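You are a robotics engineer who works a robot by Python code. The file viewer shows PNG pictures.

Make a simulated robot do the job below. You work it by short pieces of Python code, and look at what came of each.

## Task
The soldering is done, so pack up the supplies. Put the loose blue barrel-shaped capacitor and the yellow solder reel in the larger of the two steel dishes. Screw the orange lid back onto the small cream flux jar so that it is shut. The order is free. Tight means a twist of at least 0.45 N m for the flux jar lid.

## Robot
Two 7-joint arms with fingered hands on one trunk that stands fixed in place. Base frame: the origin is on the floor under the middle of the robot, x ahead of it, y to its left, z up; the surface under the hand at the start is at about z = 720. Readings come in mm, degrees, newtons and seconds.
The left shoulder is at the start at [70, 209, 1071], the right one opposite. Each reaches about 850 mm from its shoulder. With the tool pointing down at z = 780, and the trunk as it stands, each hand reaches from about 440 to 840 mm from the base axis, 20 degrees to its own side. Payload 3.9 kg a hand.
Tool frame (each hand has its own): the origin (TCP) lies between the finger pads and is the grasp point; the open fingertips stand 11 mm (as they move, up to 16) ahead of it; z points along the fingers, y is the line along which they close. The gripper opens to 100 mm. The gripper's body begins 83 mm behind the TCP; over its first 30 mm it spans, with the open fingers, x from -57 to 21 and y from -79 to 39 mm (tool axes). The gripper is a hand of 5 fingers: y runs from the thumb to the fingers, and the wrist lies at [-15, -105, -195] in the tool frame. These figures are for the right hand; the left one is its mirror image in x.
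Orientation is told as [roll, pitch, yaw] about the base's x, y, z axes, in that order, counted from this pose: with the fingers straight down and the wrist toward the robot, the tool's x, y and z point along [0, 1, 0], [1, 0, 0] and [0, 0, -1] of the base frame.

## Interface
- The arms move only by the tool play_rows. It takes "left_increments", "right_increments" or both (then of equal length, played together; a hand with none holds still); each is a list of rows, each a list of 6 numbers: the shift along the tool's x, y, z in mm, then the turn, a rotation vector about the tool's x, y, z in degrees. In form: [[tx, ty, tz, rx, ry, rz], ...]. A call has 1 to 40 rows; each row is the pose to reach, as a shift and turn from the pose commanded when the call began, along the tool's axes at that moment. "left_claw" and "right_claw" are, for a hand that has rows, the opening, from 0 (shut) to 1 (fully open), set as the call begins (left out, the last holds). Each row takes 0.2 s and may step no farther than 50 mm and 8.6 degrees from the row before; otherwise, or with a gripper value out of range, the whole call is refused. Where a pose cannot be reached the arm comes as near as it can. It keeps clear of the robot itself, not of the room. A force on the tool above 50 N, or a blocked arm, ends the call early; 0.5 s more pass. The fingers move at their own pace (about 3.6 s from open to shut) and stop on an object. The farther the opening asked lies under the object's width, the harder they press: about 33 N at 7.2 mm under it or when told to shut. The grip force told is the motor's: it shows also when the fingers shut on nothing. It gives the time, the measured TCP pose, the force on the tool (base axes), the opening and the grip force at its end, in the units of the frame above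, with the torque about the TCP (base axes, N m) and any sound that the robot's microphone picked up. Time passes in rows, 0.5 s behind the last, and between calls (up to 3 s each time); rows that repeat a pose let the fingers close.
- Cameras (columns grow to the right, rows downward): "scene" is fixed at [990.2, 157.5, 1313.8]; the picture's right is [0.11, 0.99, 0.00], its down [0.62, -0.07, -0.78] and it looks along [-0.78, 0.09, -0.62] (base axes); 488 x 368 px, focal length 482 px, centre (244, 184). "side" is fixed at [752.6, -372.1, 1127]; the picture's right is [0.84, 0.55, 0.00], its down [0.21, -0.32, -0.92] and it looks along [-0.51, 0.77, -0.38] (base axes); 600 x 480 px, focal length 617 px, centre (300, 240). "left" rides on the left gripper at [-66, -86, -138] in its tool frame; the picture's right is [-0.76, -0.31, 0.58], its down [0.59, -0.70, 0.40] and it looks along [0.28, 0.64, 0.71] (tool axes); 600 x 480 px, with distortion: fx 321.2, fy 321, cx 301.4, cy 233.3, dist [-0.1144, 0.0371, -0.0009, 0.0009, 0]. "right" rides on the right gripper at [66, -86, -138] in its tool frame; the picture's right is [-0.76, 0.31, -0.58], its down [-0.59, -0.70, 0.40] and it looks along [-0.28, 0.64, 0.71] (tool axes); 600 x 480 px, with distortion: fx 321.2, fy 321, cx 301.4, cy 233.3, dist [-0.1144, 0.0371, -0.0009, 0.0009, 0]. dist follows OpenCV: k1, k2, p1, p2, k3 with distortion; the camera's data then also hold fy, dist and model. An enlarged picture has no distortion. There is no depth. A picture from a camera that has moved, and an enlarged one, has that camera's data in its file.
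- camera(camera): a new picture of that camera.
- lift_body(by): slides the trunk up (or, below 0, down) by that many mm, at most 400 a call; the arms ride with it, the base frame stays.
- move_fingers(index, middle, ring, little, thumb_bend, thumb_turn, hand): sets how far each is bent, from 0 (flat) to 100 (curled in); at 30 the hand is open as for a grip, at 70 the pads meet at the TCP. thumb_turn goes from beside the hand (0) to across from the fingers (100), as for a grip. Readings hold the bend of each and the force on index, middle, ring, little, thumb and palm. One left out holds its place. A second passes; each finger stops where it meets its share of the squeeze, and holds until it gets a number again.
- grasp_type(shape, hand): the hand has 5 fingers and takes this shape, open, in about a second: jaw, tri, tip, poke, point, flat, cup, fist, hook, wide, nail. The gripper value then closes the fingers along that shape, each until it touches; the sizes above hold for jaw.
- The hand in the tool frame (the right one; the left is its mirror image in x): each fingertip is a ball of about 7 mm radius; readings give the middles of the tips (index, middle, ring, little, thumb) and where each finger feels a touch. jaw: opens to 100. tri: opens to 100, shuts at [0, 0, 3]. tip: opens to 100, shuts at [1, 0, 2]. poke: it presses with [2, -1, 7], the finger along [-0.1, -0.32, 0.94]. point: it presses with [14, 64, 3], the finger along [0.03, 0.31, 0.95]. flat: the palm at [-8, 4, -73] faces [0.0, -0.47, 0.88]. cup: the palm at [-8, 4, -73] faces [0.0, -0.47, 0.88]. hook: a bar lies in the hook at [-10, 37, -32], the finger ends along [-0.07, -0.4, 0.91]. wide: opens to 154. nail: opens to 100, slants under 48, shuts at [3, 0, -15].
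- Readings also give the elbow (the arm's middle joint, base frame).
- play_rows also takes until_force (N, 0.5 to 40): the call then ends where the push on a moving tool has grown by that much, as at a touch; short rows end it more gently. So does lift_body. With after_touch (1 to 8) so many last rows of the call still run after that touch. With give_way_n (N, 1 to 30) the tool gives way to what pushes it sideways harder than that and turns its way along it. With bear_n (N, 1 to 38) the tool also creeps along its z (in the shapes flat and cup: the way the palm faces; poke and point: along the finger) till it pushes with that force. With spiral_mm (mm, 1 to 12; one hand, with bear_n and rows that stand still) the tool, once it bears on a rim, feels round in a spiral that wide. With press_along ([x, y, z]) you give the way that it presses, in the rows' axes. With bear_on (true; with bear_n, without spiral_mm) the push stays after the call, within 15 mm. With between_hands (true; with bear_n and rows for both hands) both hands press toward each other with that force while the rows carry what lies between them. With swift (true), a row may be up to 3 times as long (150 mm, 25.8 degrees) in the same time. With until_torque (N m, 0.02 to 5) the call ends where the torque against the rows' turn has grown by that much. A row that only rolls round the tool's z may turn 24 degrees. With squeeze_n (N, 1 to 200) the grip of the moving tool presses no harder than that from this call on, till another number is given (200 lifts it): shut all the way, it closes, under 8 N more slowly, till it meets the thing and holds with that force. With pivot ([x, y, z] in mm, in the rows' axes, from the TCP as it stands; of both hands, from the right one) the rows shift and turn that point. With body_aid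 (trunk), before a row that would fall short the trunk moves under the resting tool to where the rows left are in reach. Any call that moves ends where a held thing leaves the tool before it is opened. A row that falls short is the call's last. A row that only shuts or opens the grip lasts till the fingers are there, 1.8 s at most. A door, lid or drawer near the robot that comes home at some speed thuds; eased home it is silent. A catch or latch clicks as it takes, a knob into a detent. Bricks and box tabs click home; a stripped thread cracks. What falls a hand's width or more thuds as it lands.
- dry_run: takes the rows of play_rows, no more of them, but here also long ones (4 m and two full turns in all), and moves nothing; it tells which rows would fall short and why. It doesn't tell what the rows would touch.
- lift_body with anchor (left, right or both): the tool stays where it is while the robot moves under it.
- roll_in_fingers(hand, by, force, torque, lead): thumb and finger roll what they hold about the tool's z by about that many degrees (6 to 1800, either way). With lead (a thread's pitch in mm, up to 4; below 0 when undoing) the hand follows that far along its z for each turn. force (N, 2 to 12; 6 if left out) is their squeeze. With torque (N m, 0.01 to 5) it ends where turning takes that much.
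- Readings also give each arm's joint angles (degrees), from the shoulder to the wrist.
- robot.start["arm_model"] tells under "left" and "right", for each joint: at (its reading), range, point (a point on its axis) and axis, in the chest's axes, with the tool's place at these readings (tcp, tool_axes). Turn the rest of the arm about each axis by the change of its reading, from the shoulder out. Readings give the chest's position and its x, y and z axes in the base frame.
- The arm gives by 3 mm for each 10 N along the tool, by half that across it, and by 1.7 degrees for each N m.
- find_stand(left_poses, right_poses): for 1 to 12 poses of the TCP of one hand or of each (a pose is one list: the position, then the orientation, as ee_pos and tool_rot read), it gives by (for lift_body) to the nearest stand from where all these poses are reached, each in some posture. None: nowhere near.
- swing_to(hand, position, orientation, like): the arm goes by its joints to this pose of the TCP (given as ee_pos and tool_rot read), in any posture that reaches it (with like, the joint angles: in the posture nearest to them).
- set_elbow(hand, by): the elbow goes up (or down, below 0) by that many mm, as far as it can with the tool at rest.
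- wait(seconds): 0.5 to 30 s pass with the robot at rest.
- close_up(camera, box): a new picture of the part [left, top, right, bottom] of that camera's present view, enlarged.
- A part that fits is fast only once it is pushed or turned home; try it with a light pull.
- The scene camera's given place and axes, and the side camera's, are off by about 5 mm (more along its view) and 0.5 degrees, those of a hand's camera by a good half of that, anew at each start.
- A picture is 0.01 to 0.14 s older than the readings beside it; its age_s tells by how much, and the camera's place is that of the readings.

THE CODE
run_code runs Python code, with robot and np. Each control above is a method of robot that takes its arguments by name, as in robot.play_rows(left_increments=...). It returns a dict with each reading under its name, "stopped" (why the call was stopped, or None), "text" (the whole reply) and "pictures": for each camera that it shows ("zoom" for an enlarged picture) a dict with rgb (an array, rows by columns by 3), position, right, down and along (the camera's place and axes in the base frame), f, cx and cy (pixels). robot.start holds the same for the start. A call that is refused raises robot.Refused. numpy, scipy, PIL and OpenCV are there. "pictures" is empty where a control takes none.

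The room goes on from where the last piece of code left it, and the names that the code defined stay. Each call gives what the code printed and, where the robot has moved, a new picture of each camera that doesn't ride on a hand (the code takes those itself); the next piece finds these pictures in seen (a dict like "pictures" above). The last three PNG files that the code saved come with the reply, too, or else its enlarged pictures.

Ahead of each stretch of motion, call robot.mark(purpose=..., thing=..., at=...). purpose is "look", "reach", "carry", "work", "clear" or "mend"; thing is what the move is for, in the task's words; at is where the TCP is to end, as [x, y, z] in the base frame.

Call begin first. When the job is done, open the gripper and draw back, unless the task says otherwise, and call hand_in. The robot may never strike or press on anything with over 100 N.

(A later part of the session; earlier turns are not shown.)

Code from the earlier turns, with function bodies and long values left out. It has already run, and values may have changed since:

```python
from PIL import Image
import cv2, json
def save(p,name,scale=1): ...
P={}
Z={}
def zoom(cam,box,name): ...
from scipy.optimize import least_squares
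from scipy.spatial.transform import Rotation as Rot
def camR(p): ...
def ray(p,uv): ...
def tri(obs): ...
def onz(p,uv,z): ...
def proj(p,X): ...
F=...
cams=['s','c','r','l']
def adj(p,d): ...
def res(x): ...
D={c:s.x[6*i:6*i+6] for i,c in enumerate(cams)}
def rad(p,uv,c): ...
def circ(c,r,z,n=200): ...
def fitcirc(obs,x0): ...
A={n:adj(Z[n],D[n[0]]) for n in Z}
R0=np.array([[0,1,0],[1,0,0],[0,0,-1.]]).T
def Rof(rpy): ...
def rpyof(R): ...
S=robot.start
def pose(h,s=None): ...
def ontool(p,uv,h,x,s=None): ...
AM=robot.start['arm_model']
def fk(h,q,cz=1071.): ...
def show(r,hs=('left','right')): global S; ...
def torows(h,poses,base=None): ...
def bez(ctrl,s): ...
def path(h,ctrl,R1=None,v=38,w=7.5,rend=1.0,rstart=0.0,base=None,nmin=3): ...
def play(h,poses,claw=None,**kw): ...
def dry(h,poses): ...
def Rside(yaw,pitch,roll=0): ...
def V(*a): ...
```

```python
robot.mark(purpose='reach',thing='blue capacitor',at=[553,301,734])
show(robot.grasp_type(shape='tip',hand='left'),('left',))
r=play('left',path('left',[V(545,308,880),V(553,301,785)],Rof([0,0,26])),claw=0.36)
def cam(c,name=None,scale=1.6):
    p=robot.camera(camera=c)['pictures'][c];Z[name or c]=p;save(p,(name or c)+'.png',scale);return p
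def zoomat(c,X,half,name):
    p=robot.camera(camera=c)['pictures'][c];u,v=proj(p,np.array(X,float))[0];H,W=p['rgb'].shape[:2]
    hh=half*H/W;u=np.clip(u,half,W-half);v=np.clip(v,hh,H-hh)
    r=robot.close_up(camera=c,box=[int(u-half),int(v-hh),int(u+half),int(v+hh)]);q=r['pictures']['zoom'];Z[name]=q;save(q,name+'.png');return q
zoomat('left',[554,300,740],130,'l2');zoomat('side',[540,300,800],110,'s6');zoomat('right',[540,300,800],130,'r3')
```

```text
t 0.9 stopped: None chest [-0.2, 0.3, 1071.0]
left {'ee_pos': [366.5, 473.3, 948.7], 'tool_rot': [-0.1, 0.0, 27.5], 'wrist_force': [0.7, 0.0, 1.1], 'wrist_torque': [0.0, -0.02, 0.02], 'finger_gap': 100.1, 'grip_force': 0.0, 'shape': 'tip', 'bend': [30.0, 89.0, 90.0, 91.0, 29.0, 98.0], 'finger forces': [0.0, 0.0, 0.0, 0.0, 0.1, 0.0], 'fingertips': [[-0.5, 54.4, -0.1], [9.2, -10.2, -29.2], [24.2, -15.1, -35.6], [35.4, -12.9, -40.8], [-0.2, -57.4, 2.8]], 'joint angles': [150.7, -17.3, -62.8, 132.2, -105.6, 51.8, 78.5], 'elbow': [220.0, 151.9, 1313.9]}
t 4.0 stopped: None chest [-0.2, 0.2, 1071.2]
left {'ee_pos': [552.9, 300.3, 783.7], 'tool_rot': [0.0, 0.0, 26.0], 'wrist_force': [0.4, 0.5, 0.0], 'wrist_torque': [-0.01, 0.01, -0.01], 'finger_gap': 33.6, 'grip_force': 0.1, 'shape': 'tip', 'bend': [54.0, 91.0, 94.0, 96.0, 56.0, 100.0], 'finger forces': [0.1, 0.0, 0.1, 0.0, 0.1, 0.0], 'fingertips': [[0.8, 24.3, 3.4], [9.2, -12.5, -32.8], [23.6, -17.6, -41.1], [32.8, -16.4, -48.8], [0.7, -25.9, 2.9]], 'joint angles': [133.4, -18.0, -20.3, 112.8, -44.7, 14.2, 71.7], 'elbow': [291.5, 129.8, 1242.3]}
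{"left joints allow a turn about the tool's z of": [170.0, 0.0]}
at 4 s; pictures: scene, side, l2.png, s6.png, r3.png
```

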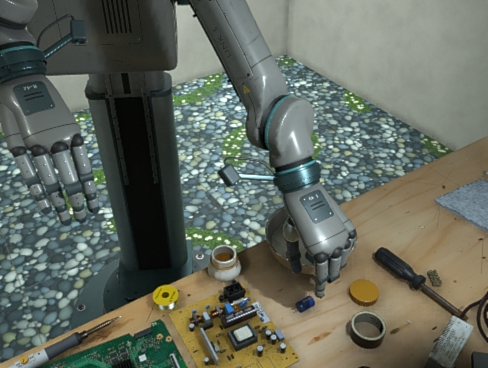

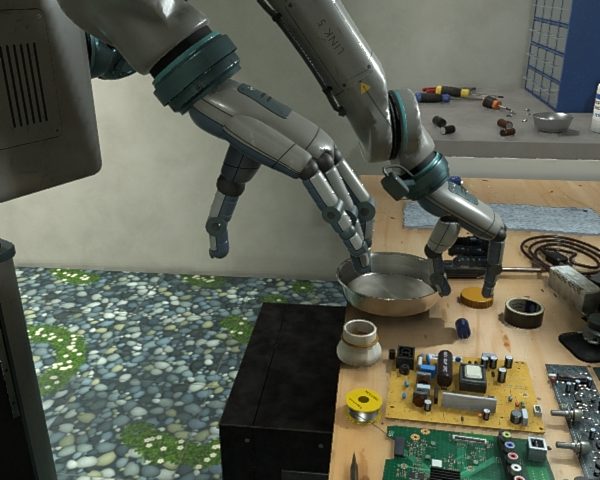

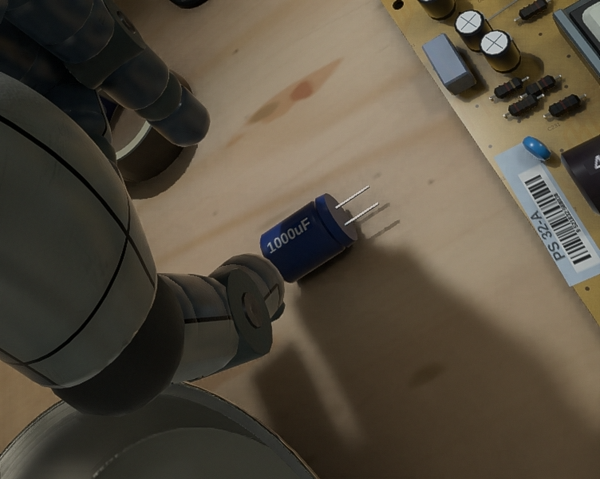

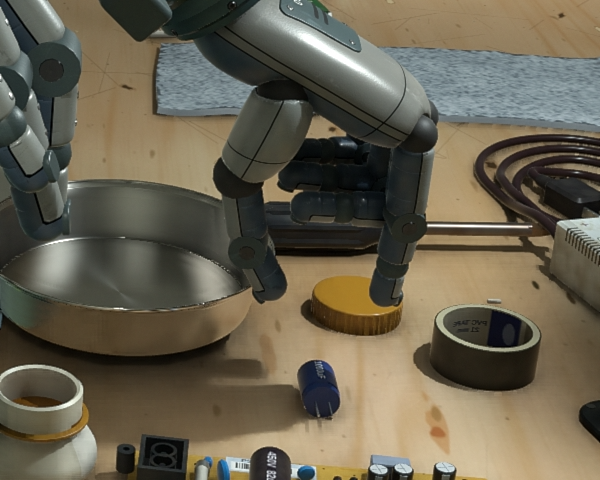

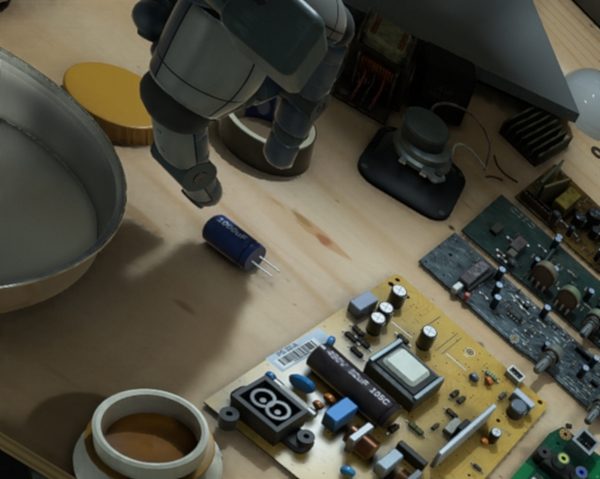

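```python
def adj2(p,d):
    q=dict(p);C=camR(p).T;R=C@Rot.from_rotvec(np.radians(d[3:6])).as_matrix()@C.T
    q['position']=np.array(p['position'])+C@d[:3]
    for a in['right','down','along']:q[a]=R@np.array(p[a])
    return q
def tips(h,s=None):
    s=s or S;t,R=pose(h,s);return np.array(s[h+'_fingertips'])@R.T+t
F['knot']['l2']=(301,91);F['lead1']['l2']=(378,204);F['lead2']['l2']=(369,186)
F['lead1'].pop('c2');F['lead2'].pop('c2')
F['bc1']={'l2':(497,43),'r3':(377,318),'s2':(278,445)}
F['bc2']={'l2':(471,23),'r3':(386,308),'s2':(315,445)}
T=tips('left');T0l=tips('left',robot.start);T0r=tips('right',robot.start)
KN=[(T[0],'s6',(386,290),2),(T[4],'s6',(270,285),2),(T[0],'l2',(185,122),4),(T0l[4],'s5',(258,390),2),(T0r[4],'s4',(175,413),3)]
def BA(verbose=True):
    global D2,XF,A
    names=list(F)
    def res(x):
        D={c:x[6*i:6*i+6] for i,c in enumerate(cams)};X=x[24:].reshape(-1,3);r=[]
        for c in cams:
            s=1 if c in 'sc' else .55
            r+=list(D[c][:3]/(np.array([3,3,6])*s))+list(D[c][3:]/(.35*s))
        cache={}
        def g(n):
            if n not in cache:cache[n]=adj2(Z[n],D[n[0]])
            return cache[n]
        for i,k in enumerate(names):
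            for n,uv in F[k].items(): r+=list((proj(g(n),X[i])[0]-uv)/1.5)
        for X_,n,uv,sg in KN:r+=list((proj(g(n),X_)[0]-uv)/(sg*1.5))
        return np.array(r)
    x0=np.r_[np.zeros(24),np.concatenate([tri([(Z[n],uv) for n,uv in F[k].items()])[0] for k in names])]
    s=least_squares(res,x0);D2={c:s.x[6*i:6*i+6] for i,c in enumerate(cams)}
    XF={k:s.x[24+3*i:27+3*i] for i,k in enumerate(names)}
    if verbose:
        print({c:D2[c].round(2) for c in D2},s.cost);print({k:v.round(1) for k,v in XF.items()});print(s.fun[24:].round(1))
def a(n):return adj2(Z[n],D2[n[0]])
BA()
print(tri([(a('s2'),(188,340)),(a('c2'),(75,175)),(a('r2'),(427,394)),(a('l2'),(341,216))]),onz(a('l1'),(428,211),729))
```

```text
{'s': array([ 1.13, -1.21, -2.82,  0.04, -0.28,  0.13]), 'c': array([ 0.89, -0.19,  1.96,  0.01,  0.05, -0.35]), 'r': array([-0.51,  0.53,  3.35, -0.13,  0.07,  0.04]), 'l': array([ 0.16,  0.42, -1.8 ,  0.09,  0.06, -0.16])} 9.890916838244499
{'reel': array([521.5,  94.7, 738.4]), 'jar': array([466.7, 186.6, 758.7]), 'lid': array([539.1, 393.5, 733.6]), 'tape': array([607. , 376.9, 742.6]), 'knot': array([607. , 306.1, 721.8]), 'lead1': array([561.6, 276.9, 729.8]), 'lead2': array([566.9, 279.5, 730.5]), 'hole': array([544.3, 115.7, 724.9]), 'sock': array([522. , 197. , 738.7]), 'bc1': array([600.5, 236.4, 738.5]), 'bc2': array([608.7, 242.4, 738.2])}
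[-0.  -0.2 -0.1  0.2 -0.1  0.  -0.6 -0.5  0.3  0.6  0.2  0.  -0.8  0.2
 -0.2 -0.3  0.4  0.3 -1.  -0.5 -0.1 -0.1 -0.2 -0.3  0.7  0.2 -0.5  0.4
  0.5 -0.3  0.3  0.5 -0.3 -0.8  0.7  0.2  0.7  0.5  0.4 -0.3 -0.7  0.3
  0.   0.1  0.3 -0.5  0.1  0.7 -0.7 -0.3  0.3 -0.6 -0.3  0.1  0.1  0.1
 -0.2 -0.1 -0.1 -0.1  0.5  0.3  0.2 -0.6 -0.   0.3 -0.4  0.1  0.9 -0.
 -0.4  0.1  0.2  0.2  0.  -0.   0.3 -0.1 -0.4  0.9  0.2  0.1  0.   0.5
  0.1 -0.5  0.3 -0.4]
(array([558.77330517, 288.41490998, 730.6186357 ]), [0.3, 0.1, 0.3, 0.2]) [548.18275431 311.74192166 729.        ]
at 4 s; pictures: none, as the robot has not moved
```

```python
r=play('left',path('left',[V(553.6,300,734.5)],Rof([0,0,25.5]),v=16))
r=robot.play_rows(left_increments=[[0]*6],left_claw=0.0,squeeze_n=9);show(r,('left',))
zoomat('side',[554,300,745],60,'s7');zoomat('left',[554,300,735],130,'l3')
```

```text
t 5.3 stopped: None chest [-0.2, 0.4, 1071.1]
left {'ee_pos': [553.2, 299.3, 735.7], 'tool_rot': [-0.1, 0.0, 25.6], 'wrist_force': [-0.4, 0.3, -0.2], 'wrist_torque': [0.03, -0.01, -0.01], 'finger_gap': 33.6, 'grip_force': 0.1, 'shape': 'tip', 'bend': [54.0, 91.0, 94.0, 96.0, 56.0, 100.0], 'finger forces': [0.0, 0.0, 0.0, 0.0, 0.0, 0.0], 'fingertips': [[0.8, 24.3, 3.4], [9.2, -12.5, -32.8], [23.6, -17.6, -41.1], [32.8, -16.4, -48.8], [0.7, -25.9, 2.9]], 'joint angles': [124.6, -18.1, -21.2, 109.3, -30.8, 18.3, 58.5], 'elbow': [311.9, 128.3, 1205.0]}
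{"left joints allow a turn about the tool's z of": [230.0, 0.0]}
t 7.2 stopped: None chest [-0.3, 0.2, 1071.1]
left {'ee_pos': [553.9, 299.4, 735.2], 'tool_rot': [-0.1, -0.1, 25.6], 'wrist_force': [0.2, 0.9, 1.5], 'mean force': [0.12, -0.08, 0.03], 'wrist_torque': [0.01, 0.0, 0.03], 'finger_gap': 11.2, 'grip_force': 8.9, 'shape': 'tip', 'bend': [65.0, 95.0, 97.0, 100.0, 66.0, 100.0], 'finger forces': [7.6, 0.0, 0.1, 0.0, 7.5, 0.0], 'fingertips': [[-1.3, 13.6, 2.9], [8.8, -15.3, -39.1], [23.6, -18.2, -46.0], [31.1, -16.9, -54.9], [0.4, -12.3, 3.2]], 'touch': [[-1.1, 8.6, 5.3], None, None, None, [0.2, -6.7, 4.5]], 'joint angles': [124.7, -18.1, -21.2, 109.4, -30.8, 18.3, 58.6], 'elbow': [315.6, 127.9, 1206.5]}
{"left joints allow a turn about the tool's z of": [230.0, 0.0]}
at 7 s; pictures: scene, side, s7.png, l3.png
```

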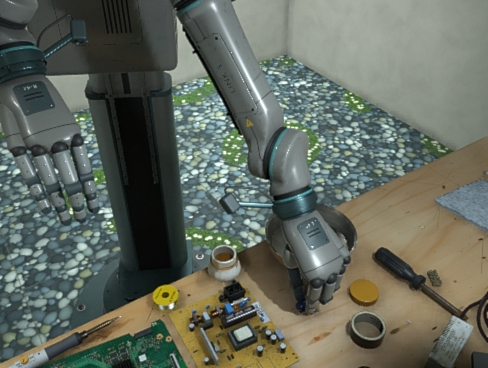

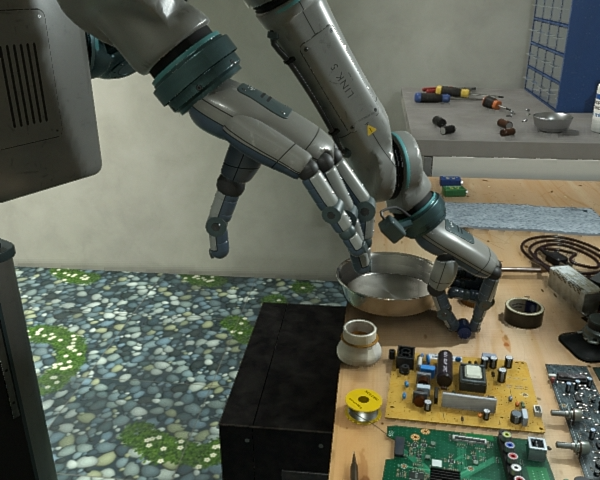

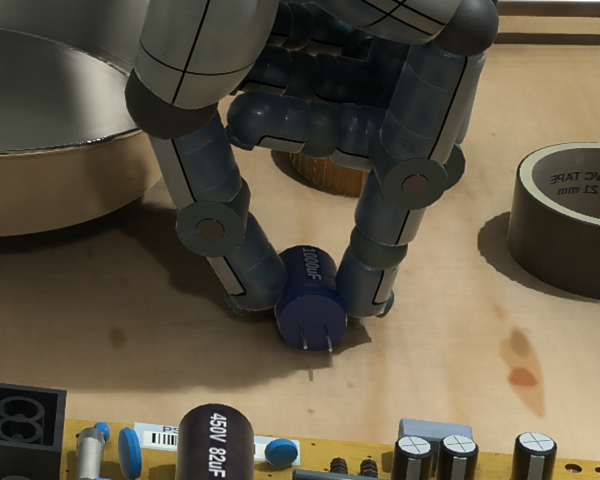

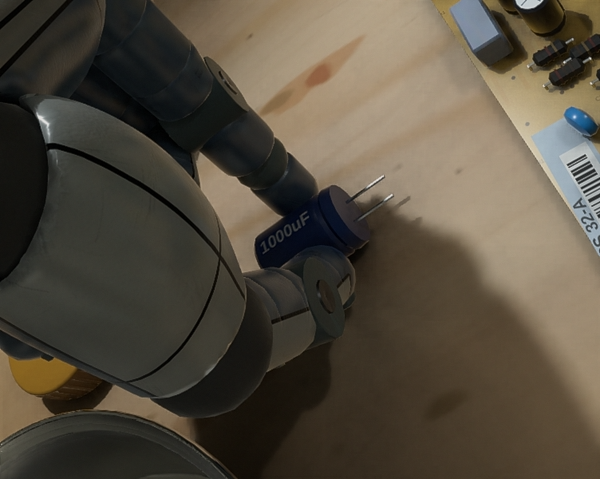

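```python
Z['l0']=P['left'];Z['r0']=P['right']
print('dish floor centre',tri([(a('c3'),(241,225)),(a('l0'),(903/1.6,422/1.6))]))
robot.mark(purpose='carry',thing='blue capacitor',at=[440,352,746])
ps=path('left',[V(555,299,830),V(440,352,835),V(440,352,762)],Rof([0,0,15]),v=26)
print(np.array([p[0] for p in ps]).round(0))
d=dry('left',ps)
if 'every row is in reach' in d['text']:
    play('left',ps)
    zoomat('left',[440,352,745],170,'l4');zoomat('scene',[440,345,750],70,'c5')
```

```text
dish floor centre (array([436.93028013, 331.02646144, 732.65076441]), [0.1, 0.1])
[[554. 299. 739.]
 [553. 300. 750.]
 [550. 301. 766.]
 [541. 306. 784.]
 [525. 313. 800.]
 [505. 322. 810.]
 [482. 332. 812.]
 [462. 342. 805.]
 [448. 348. 791.]
 [442. 351. 777.]
 [440. 352. 766.]
 [440. 352. 762.]]
every row is in reach
left fingertips at the last pose, as now bent (base frame): [[454.0, 356.0, 759.0], [424.0, 358.0, 801.0], [417.0, 372.0, 808.0], [416.0, 380.0, 817.0], [429.0, 350.0, 759.0]]
t 9.5 stopped: stopped in row 10 (left hand): the held thing left the tool; the commanded pose is now the measured one chest [0.2, 0.5, 1070.8]
left {'ee_pos': [445.0, 353.0, 780.9], 'tool_rot': [0.2, -0.1, 16.2], 'wrist_force': [0.3, 0.3, -0.4], 'wrist_torque': [-0.04, -0.02, -0.01], 'finger_gap': 0.2, 'grip_force': 7.9, 'shape': 'tip', 'bend': [70.0, 94.0, 95.0, 97.0, 70.0, 100.0], 'finger forces': [0.0, 0.0, 0.1, 0.0, 0.0, 0.0], 'fingertips': [[-1.8, 6.5, 1.5], [8.8, -13.0, -36.4], [23.7, -16.7, -41.8], [33.4, -15.4, -50.7], [-0.9, -6.7, 2.4]], 'joint angles': [140.8, -5.3, -27.0, 131.9, -45.2, 35.6, 33.7], 'elbow': [270.5, 195.1, 1280.2]}
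{"left joints allow a turn about the tool's z of": [170.0, -20.0], 'stopped in row 10 (left hand)': 'the held thing left the tool; the commanded pose is now the measured one'}
at 10 s; pictures: scene, side, l4.png, c5.png
```

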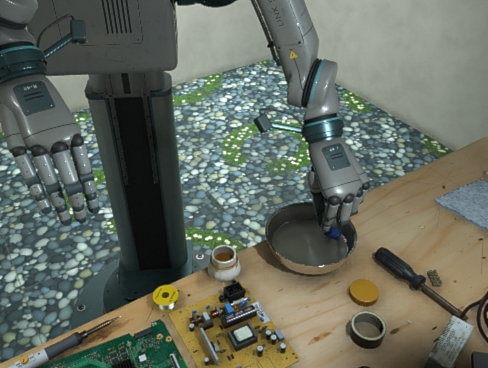

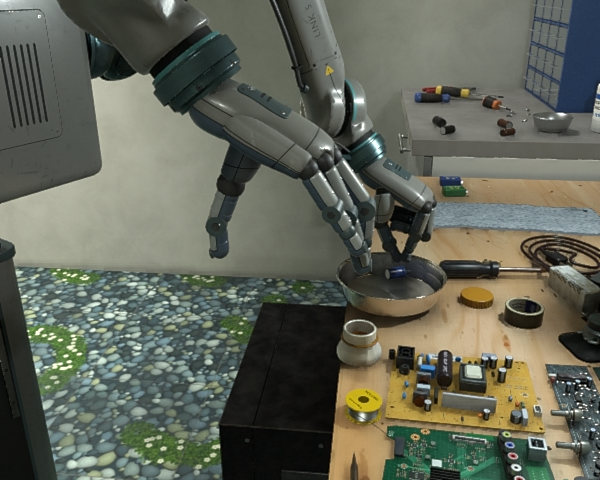

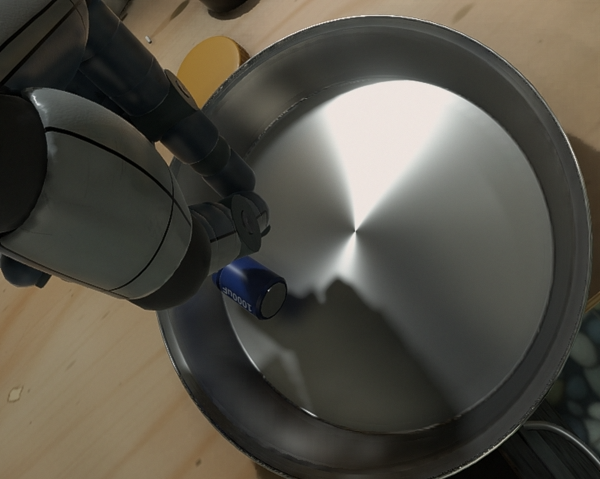

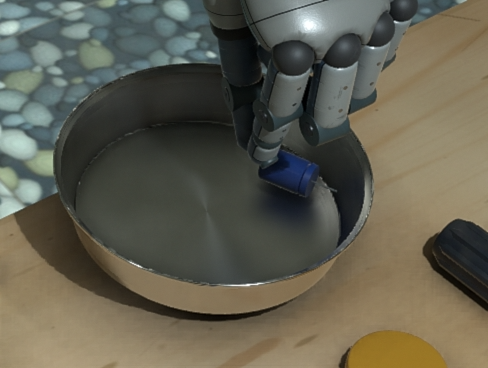

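```python
zoomat('scene',[440,345,740],60,'c6')
def dry2(lp,rp):
    n=max(len(lp),len(rp));lp=lp+[lp[-1]]*(n-len(lp));rp=rp+[rp[-1]]*(n-len(rp))
    r=robot.dry_run(left_increments=torows('left',lp),right_increments=torows('right',rp));print([l for l in r['text'].split('\n') if 'fingertips' not in l]);return r
Y=lambda y:Rof([0,0,y])
for lh,ly in [(V(539,394,800),-50),(V(539,420,830),-50),(V(530,450,850),-40)]:
    lp=[(lh,Y(ly))]
    rp=[pose('right'),(V(522,95,790),Y(88)),(V(522,95,737),Y(88)),(V(522,95,810),Y(88)),(V(443,315,810),Y(70)),(V(443,315,748),Y(70))]
    dry2(lp,rp)
# jar profile overlay
def overlay(n,curves,name,scale=2,crop=None):
    p=a(n);im=cv2.resize(np.ascontiguousarray(Z[n]['rgb']).astype(np.uint8),None,fx=scale,fy=scale,interpolation=cv2.INTER_CUBIC)
    for c in curves:
        for u,v in proj(p,c):cv2.circle(im,(int(u*scale),int(v*scale)),1,(255,0,0),-1)
    Image.fromarray(im).save(name)
zoomat('side',[467,187,740],40,'s8');zoomat('scene',[467,187,740],30,'c7')
jar=XF['jar'][:2]
cv=[circ(jar,19.1,758.7,90),circ(jar,21.8,747,90),circ(jar,26.5,731,90),circ(jar,22,722,90)]
overlay('s8',cv,'o1.png',1.6);overlay('c7',cv,'o2.png',2);save(Z['c6'],'c6.png')
```

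```text
['every row is in reach']
['every row is in reach']
['every row is in reach']
at 10 s; pictures: scene, side, o1.png, o2.png, c6.png
```

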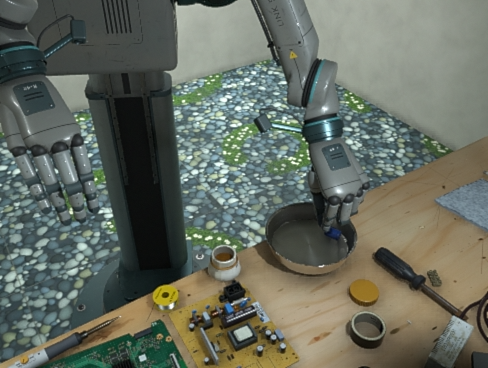

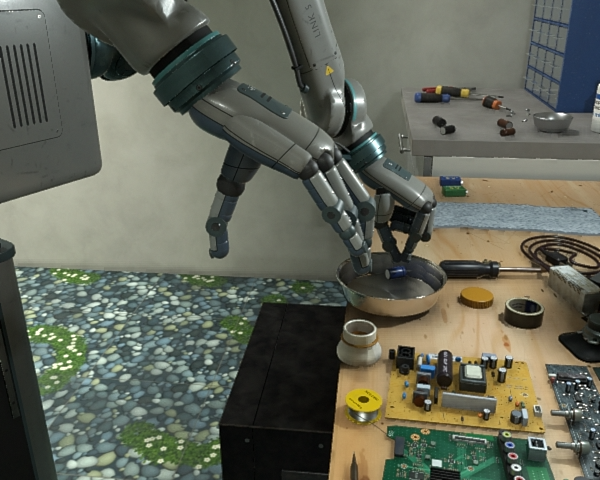

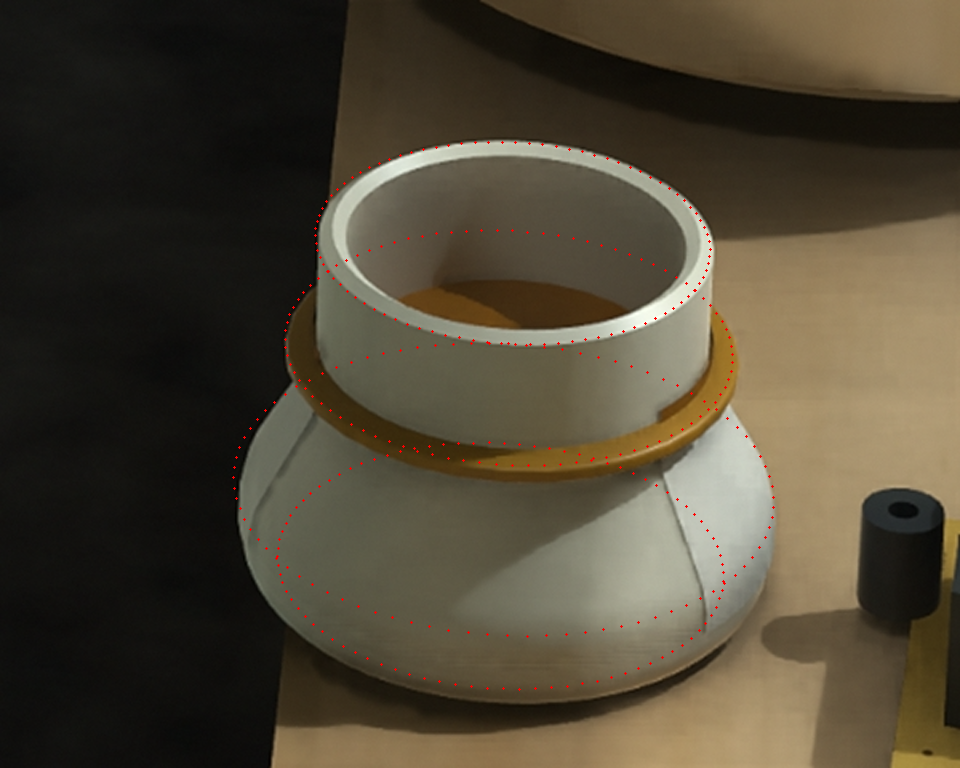

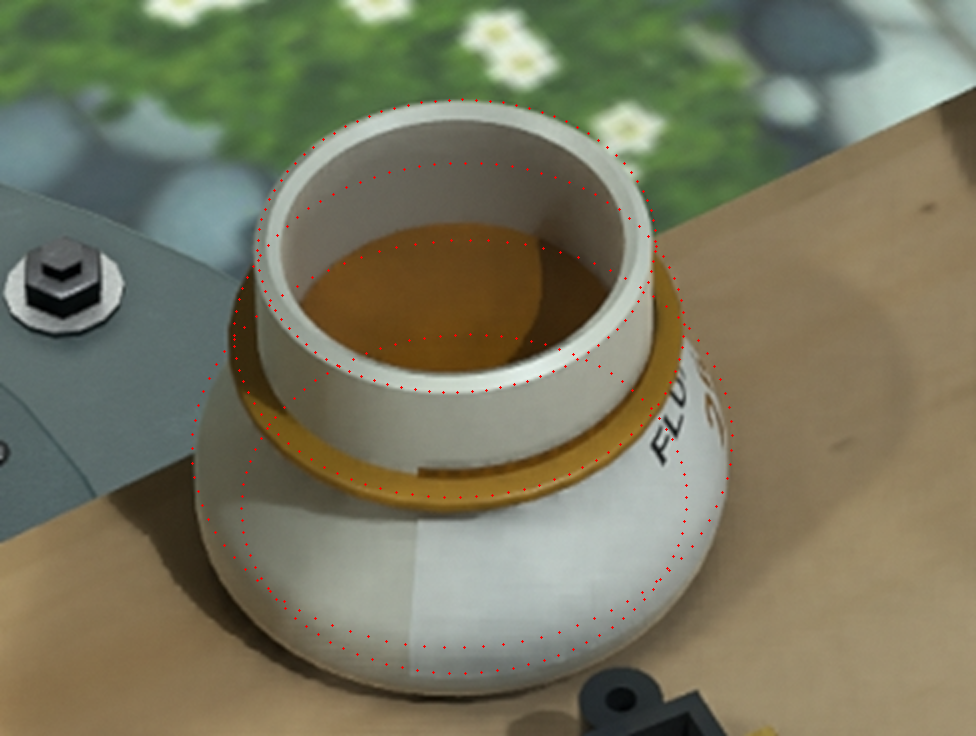

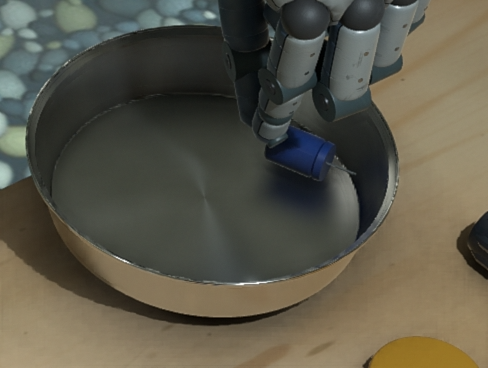

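```python
print('screwdriver',onz(a('s2'),(320,65),733),onz(a('s2'),(100,62),733))
robot.mark(purpose='reach',thing='orange lid',at=[537,405,815])
ps=path('left',[V(460,360,830),V(537,405,815)],Y(-70),v=30,w=8)
d=dry('left',ps)
assert 'every row is in reach' in d['text']
play('left',ps,claw=0.7,squeeze_n=200)
robot.mark(purpose='reach',thing='yellow solder reel',at=[521,95,735])
show(robot.grasp_type(shape='tri',hand='right'),('right',))
ps=path('right',[V(519,88,880),V(520,95,780)],Y(88),v=32,w=8)
d=dry('right',ps)
assert 'every row is in reach' in d['text']
play('right',ps,claw=0.54)
zoomat('right',[522,95,740],150,'r4');zoomat('side',[522,95,770],90,'s9');zoomat('left',[539,394,740],130,'l5')
```

```text
screwdriver [534.50660964 488.36405084 733.        ] [468.98406895 448.82913862 733.        ]
every row is in reach
left fingertips at the last pose, as now bent (base frame): [[535.0, 400.0, 815.0], [540.0, 420.0, 856.0], [551.0, 429.0, 864.0], [560.0, 431.0, 872.0], [534.0, 411.0, 813.0]]
t 14.2 stopped: None chest [0.9, 0.1, 1069.8]
left {'ee_pos': [535.9, 403.8, 816.2], 'tool_rot': [0.0, 0.2, -70.0], 'wrist_force': [-0.4, 0.2, -0.4], 'wrist_torque': [0.02, 0.03, -0.01], 'finger_gap': 70.8, 'grip_force': 0.1, 'shape': 'tip', 'bend': [42.0, 91.0, 94.0, 96.0, 41.0, 100.0], 'finger forces': [0.0, 0.0, 0.0, 0.1, 0.1, 0.0], 'fingertips': [[-0.5, 42.4, 3.1], [9.0, -12.4, -32.5], [22.6, -15.5, -41.2], [33.7, -15.8, -48.9], [-0.8, -43.6, 3.0]], 'joint angles': [123.3, 18.2, -31.3, 72.8, -149.8, 87.3, 22.4], 'elbow': [310.2, 312.8, 1199.5]}
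{"left joints allow a turn about the tool's z of": [50.0, -110.0]}
t 15.1 stopped: None chest [0.7, 0.1, 1069.9]
right {'ee_pos': [499.6, -0.4, 935.7], 'tool_rot': [0.0, -0.1, 27.4], 'wrist_force': [0.4, -0.2, 0.1], 'wrist_torque': [0.01, -0.01, -0.01], 'finger_gap': 99.9, 'grip_force': 0.0, 'shape': 'tri', 'bend': [31.0, 30.0, 90.0, 91.0, 29.0, 98.0], 'finger forces': [0.0, 0.0, 0.0, 0.0, 0.0, 0.0], 'fingertips': [[7.3, 55.1, -0.2], [-8.8, 57.9, 3.6], [-24.6, -14.9, -34.5], [-35.2, -12.6, -41.1], [-1.0, -57.4, 2.6]], 'joint angles': [168.8, -15.0, 18.6, 117.4, 56.9, -17.2, -45.7], 'elbow': [151.2, -123.9, 1333.2]}
every row is in reach
right fingertips at the last pose, as now bent (base frame): [[514.0, 151.0, 780.0], [531.0, 152.0, 776.0], [543.0, 79.0, 815.0], [554.0, 81.0, 821.0], [518.0, 37.0, 777.0]]
t 17.9 stopped: None chest [0.7, 0.8, 1071.0]
right {'ee_pos': [519.1, 94.7, 779.1], 'tool_rot': [-0.1, 0.0, 88.3], 'wrist_force': [1.0, 0.2, -0.3], 'wrist_torque': [0.01, -0.02, -0.01], 'finger_gap': 54.4, 'grip_force': 0.1, 'shape': 'tri', 'bend': [48.0, 49.0, 94.0, 96.0, 50.0, 100.0], 'finger forces': [0.0, 0.1, 0.1, 0.0, 0.0, 0.0], 'fingertips': [[8.0, 33.0, 4.2], [-9.0, 34.1, 4.0], [-24.1, -17.1, -41.1], [-32.9, -16.2, -47.5], [0.1, -34.9, 2.5]], 'joint angles': [119.5, -2.8, 30.1, 82.3, 30.1, -34.8, -81.2], 'elbow': [333.3, -181.1, 1189.4]}
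{"right joints allow a turn about the tool's z of": [50.0, -70.0]}
at 18 s; pictures: scene, side, r4.png, s9.png, l5.png
```

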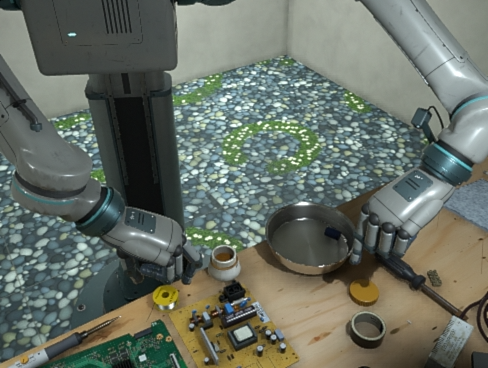

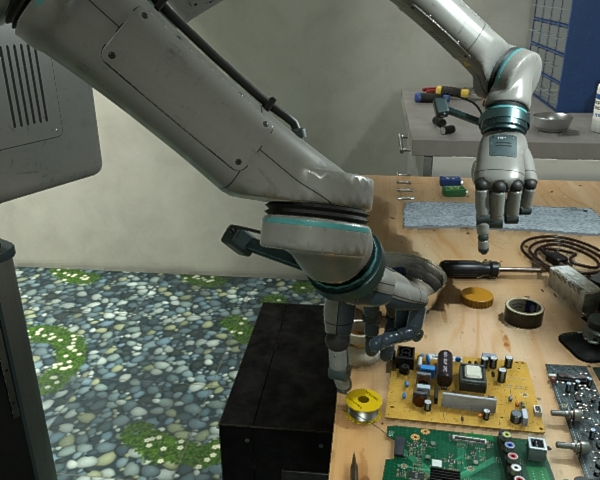

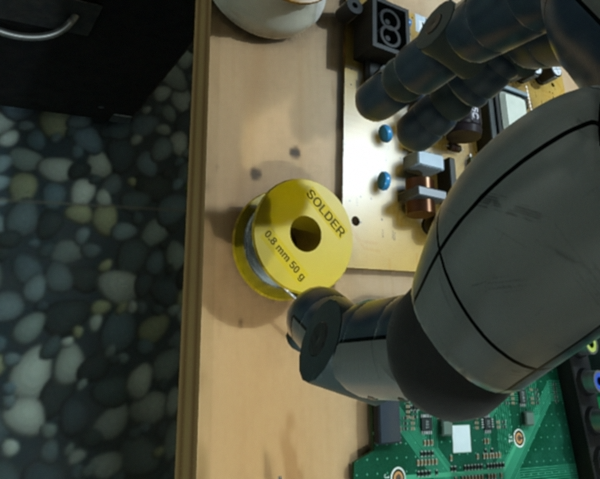

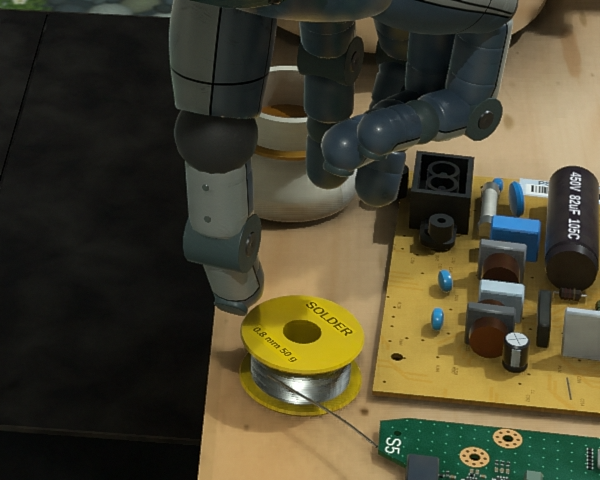

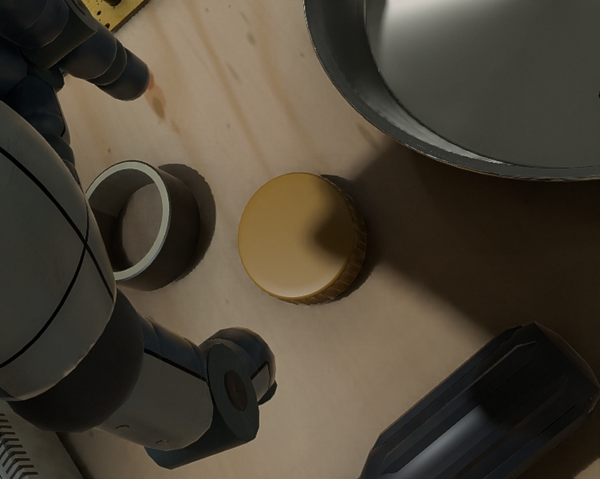

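```python
F['reel']['r4']=(306,234);F['hole']['r4']=(356,221);F['sock']['r4']=(392,28)
F['lid']['l5']=(298,235)
F['k2']={'r4':(295,152),'r1':(404,289),'c1':(198,266)}
F['k3']={'r4':(256,174),'r1':(399,340),'c1':(168,250)}
T=tips('right');KN+=[(T[0],'r4',(375,102),4),(T[1],'r4',(416,131),4)]
BA()
print('wire',tri([(a('s9'),(378,448)),(a('c1'),(30,368))]),onz(a('r4'),(290,293),733),onz(a('s9'),(300,392),733),onz(a('r1'),(535,381),733),onz(a('r1'),(599,370),731))
print('board corner',onz(a('r4'),(343,100),725),onz(a('r4'),(420,270),725),'disc',tri([(a('r4'),(384,181)),(a('s9'),(437,319))]))
```

```text
{'s': array([ 2.02, -1.48, -3.42, -0.  , -0.3 ,  0.08]), 'c': array([ 2.16, -0.83, -0.43, -0.07, -0.05, -0.42]), 'r': array([-0.44, -0.14,  5.08, -0.08, -0.01,  0.01]), 'l': array([-0.14,  0.13, -0.77,  0.09,  0.06, -0.15])} 28.55845643462754
{'reel': array([522.4,  95. , 738.1]), 'jar': array([467.5, 186.9, 758.6]), 'lid': array([539.7, 394.3, 733.2]), 'tape': array([607.7, 377.7, 742.2]), 'knot': array([607.7, 306.9, 721.3]), 'lead1': array([562.3, 277.7, 729.4]), 'lead2': array([567.6, 280.2, 730. ]), 'hole': array([545.1, 116. , 724.5]), 'sock': array([522.9, 197.3, 738.6]), 'bc1': array([601.3, 237.2, 738. ]), 'bc2': array([609.5, 243.2, 737.8]), 'k2': array([512.5, 128.8, 721.2]), 'k3': array([503. , 114.7, 718.5])}
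[ 0.2 -0.1  0.7 -0.2  0.5  0.9 -0.  -0.1 -0.4 -0.7  0.7  0.4  0.3  0.5
 -0.8  0.3 -0.1 -0.1  0.2  0.1 -1.  -0.4 -0.2 -0.3 -0.2  0.  -0.4 -0.3
  0.8 -0.  -0.6  0.5  0.4 -0.2  0.5  0.3 -0.1 -0.8  0.7  0.1  0.7  0.6
  0.5 -0.2 -0.8  0.3  0.1  0.   0.3 -0.4  0.2  0.7 -0.7 -0.4  0.3 -0.6
 -0.3  0.1  0.2  0.1  0.7 -0.6  0.2  0.5  0.   0.3  0.7 -0.   0.6 -1.
  0.5  0.5 -0.8  0.2 -0.4  0.1  0.9 -0.  -0.4  0.1  0.2  0.2  0.1 -0.
  0.2 -0.1  0.2  0.3  0.4  0.8  1.1 -0.5  0.4 -1.4 -1.7 -1.7 -3.7  1.9
 -1.   0.7 -0.4 -0.   0.2  0.8 -0.2 -0.7 -0.1 -0.5 -0.2 -0.  -0.2 -0.3]
wire (array([560.49833371,  69.00447197, 730.59226479]), [1.0, 1.0]) [527.002064    77.18358695 733.        ] [532.41315564  75.21051531 733.        ] [530.45016043  77.37157795 733.        ] [553.7895138   71.09155897 731.        ]
board corner [520.47247745 159.95135423 725.        ] [578.56868835 112.82846735 725.        ] disc (array([549.09830667, 136.01218694, 728.14197775]), [0.0, 0.0])
at 18 s; pictures: none, as the robot has not moved
```

```python
r=play('right',path('right',[V(522,94.5,734.6)],Y(97),v=15))
r=robot.play_rows(right_increments=[[0]*6],right_claw=0.0,squeeze_n=12);show(r,('right',))
zoomat('scene',[522,95,745],45,'c8');zoomat('right',[522,95,735],110,'r5');zoomat('side',[522,95,745],60,'s10')
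```

```text
t 19.3 stopped: None chest [0.5, 0.8, 1070.6]
right {'ee_pos': [523.3, 95.2, 734.9], 'tool_rot': [0.1, 0.0, 96.6], 'wrist_force': [-0.6, -0.4, -0.2], 'wrist_torque': [0.0, 0.04, -0.03], 'finger_gap': 54.4, 'grip_force': 0.1, 'shape': 'tri', 'bend': [48.0, 49.0, 94.0, 96.0, 50.0, 100.0], 'finger forces': [0.1, 0.1, 0.0, 0.1, 0.0, 0.0], 'fingertips': [[8.0, 33.0, 4.2], [-9.0, 34.1, 4.0], [-24.1, -17.1, -41.1], [-32.9, -16.2, -47.5], [0.1, -34.9, 2.5]], 'joint angles': [110.3, -4.8, 29.2, 72.6, 29.8, -42.0, -86.6], 'elbow': [346.3, -167.4, 1145.6]}
{"right joints allow a turn about the tool's z of": [90.0, -50.0]}
t 21.0 stopped: None chest [0.6, 0.8, 1070.6]
right {'ee_pos': [523.3, 95.2, 735.2], 'tool_rot': [0.1, 0.0, 96.6], 'wrist_force': [-0.1, -0.3, 0.4], 'mean force': [-0.18, -0.07, -0.02], 'wrist_torque': [-0.01, 0.0, -0.01], 'finger_gap': 33.4, 'grip_force': 12.0, 'shape': 'tri', 'bend': [52.0, 59.0, 96.0, 99.0, 56.0, 100.0], 'finger forces': [0.0, 8.0, 0.0, 0.0, 8.0, 0.1], 'fingertips': [[8.1, 28.5, 4.8], [-9.2, 19.9, 3.6], [-23.7, -17.9, -45.7], [-32.3, -16.5, -54.5], [0.8, -23.8, 2.5]], 'touch': [None, [-5.6, 17.2, 3.7], None, None, [1.6, -16.6, 2.0]], 'joint angles': [110.4, -4.8, 29.2, 72.7, 29.8, -42.0, -86.6], 'elbow': [346.3, -167.4, 1145.6]}
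{"right joints allow a turn about the tool's z of": [90.0, -50.0]}
at 21 s; pictures: scene, side, c8.png, r5.png, s10.png
```

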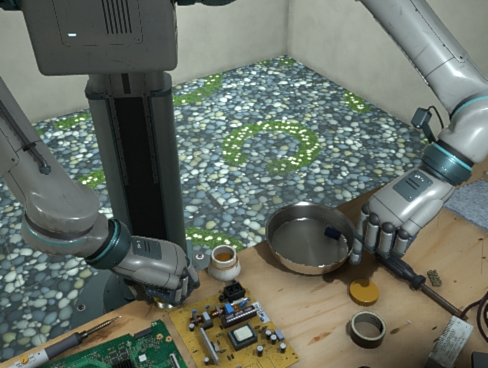

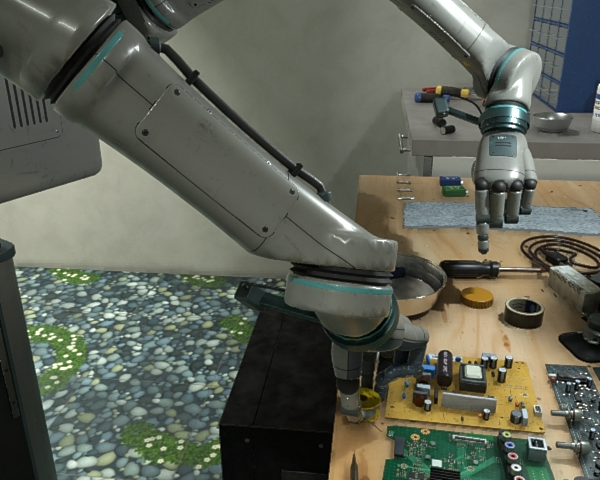

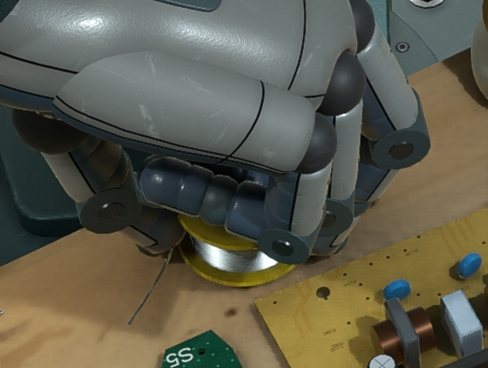

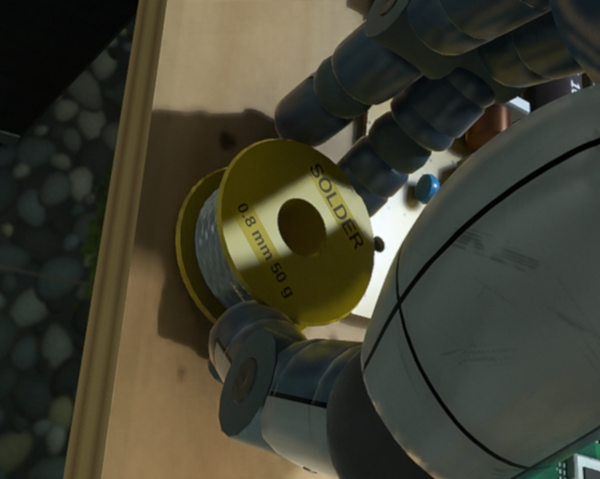

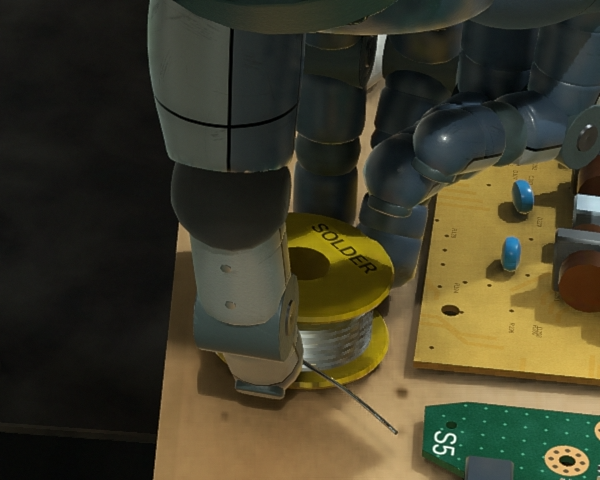

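```python
def intool(h,X):t,R=pose(h);return (R.T@(np.array(X)-t)).round(1)
print('reel in tool',intool('right',onz(a('r5'),(304,227),738.1)))
r=robot.move_fingers(index=66,middle=66,thumb_bend=66,hand='right');show(r,('right',))
zoomat('right',[522,95,735],110,'r6')
```

```text
reel in tool [ 3.8  0.4 -2.9]
t 21.9 stopped: None chest [0.2, 0.5, 1070.6]
right {'ee_pos': [523.8, 95.8, 736.7], 'tool_rot': [0.0, 0.0, 96.6], 'wrist_force': [-0.1, -1.0, 3.1], 'mean force': [-0.66, -0.49, 2.31], 'wrist_torque': [-0.01, -0.01, 0.07], 'finger_gap': 32.0, 'grip_force': 8.2, 'shape': 'fingers', 'bend': [53.0, 56.0, 99.0, 100.0, 66.0, 100.0], 'finger forces': [2.8, 4.7, 0.0, 0.0, 8.6, 0.0], 'fingertips': [[6.0, 26.0, 5.1], [-12.5, 21.3, 6.8], [-24.0, -19.5, -48.8], [-31.0, -18.0, -58.8], [-2.1, -20.6, 5.1]], 'touch': [[5.6, 20.8, 3.4], [-11.5, 19.1, 6.7], None, None, [-2.1, -14.0, 4.9]], 'joint angles': [110.6, -4.8, 29.2, 72.8, 29.8, -42.0, -86.5], 'elbow': [346.7, -171.7, 1143.8]}
at 22 s; pictures: scene, side, r6.png
```

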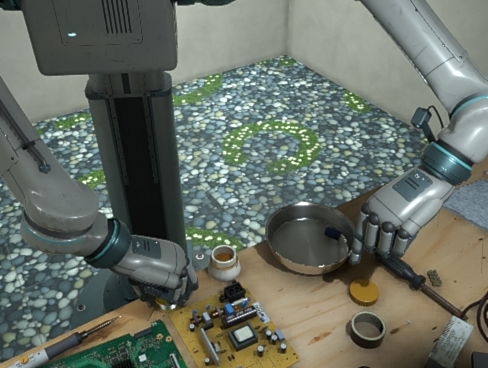

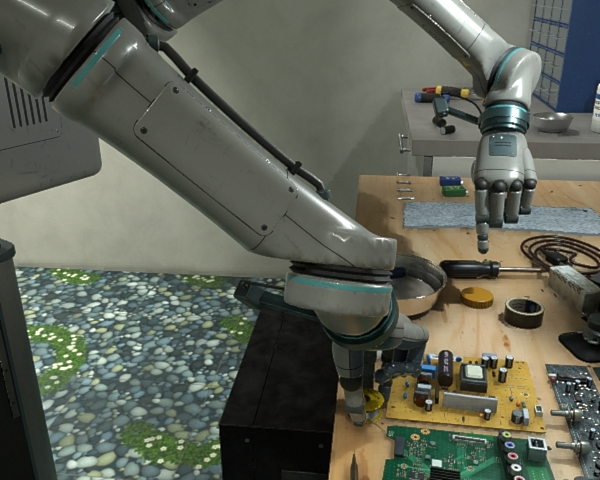

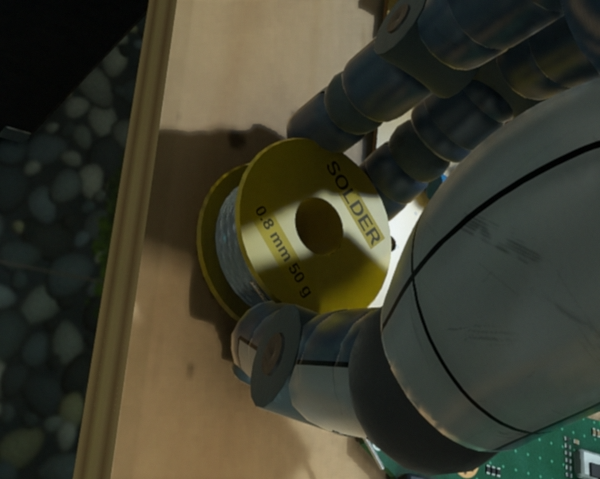

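```python
print('cap at',onz(a('c6'),(300,153),740.5))
robot.mark(purpose='carry',thing='yellow solder reel',at=[440,321,748])
ps=path('right',[V(524,96,815),V(530,130,830),V(440,310,835),V(440,321,820),V(440,321,758)],Y(72),v=30)
print(np.array([p[0] for p in ps]).round(0).tolist())
d=dry('right',ps)
assert 'every row is in reach' in d['text']
r=play('right',ps)
zoomat('right',[440,321,745],170,'r7');zoomat('left',[440,321,750],110,'l6')
```

```text
cap at [423.23035354 374.12646904 740.5       ]
[[524.0, 96.0, 740.0], [524.0, 96.0, 749.0], [524.0, 98.0, 763.0], [523.0, 105.0, 781.0], [519.0, 120.0, 797.0], [512.0, 141.0, 809.0], [503.0, 166.0, 816.0], [493.0, 192.0, 821.0], [483.0, 219.0, 823.0], [472.0, 245.0, 822.0], [461.0, 270.0, 819.0], [452.0, 292.0, 813.0], [444.0, 310.0, 801.0], [441.0, 318.0, 785.0], [440.0, 321.0, 771.0], [440.0, 321.0, 761.0], [440.0, 321.0, 758.0]]
every row is in reach
right fingertips at the last pose, as now bent (base frame): [[441.0, 347.0, 751.0], [458.0, 337.0, 749.0], [455.0, 295.0, 805.0], [463.0, 294.0, 815.0], [434.0, 301.0, 752.0]]
t 27.4 stopped: None chest [0.0, 0.3, 1074.5]
right {'ee_pos': [438.5, 319.9, 756.4], 'tool_rot': [0.3, 0.3, 72.2], 'wrist_force': [-0.5, -0.8, -1.3], 'wrist_torque': [0.01, 0.02, 0.01], 'finger_gap': 31.9, 'grip_force': 7.1, 'shape': 'fingers', 'bend': [53.0, 55.0, 99.0, 100.0, 66.0, 100.0], 'finger forces': [3.3, 3.9, 0.1, 0.1, 7.3, 0.0], 'fingertips': [[6.3, 26.6, 5.5], [-12.6, 23.9, 7.0], [-24.0, -19.5, -48.8], [-31.0, -18.0, -58.8], [-2.9, -19.7, 4.2]], 'touch': [[5.7, 22.2, 2.8], [-9.7, 18.4, 7.1], None, None, [-1.8, -14.0, 4.8]], 'joint angles': [84.2, -16.5, 74.4, 62.8, -84.0, -45.1, 23.6], 'elbow': [335.4, -99.0, 1039.2]}
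{"right joints allow a turn about the tool's z of": [40.0, -30.0]}
at 27 s; pictures: scene, side, r7.png, l6.png
```

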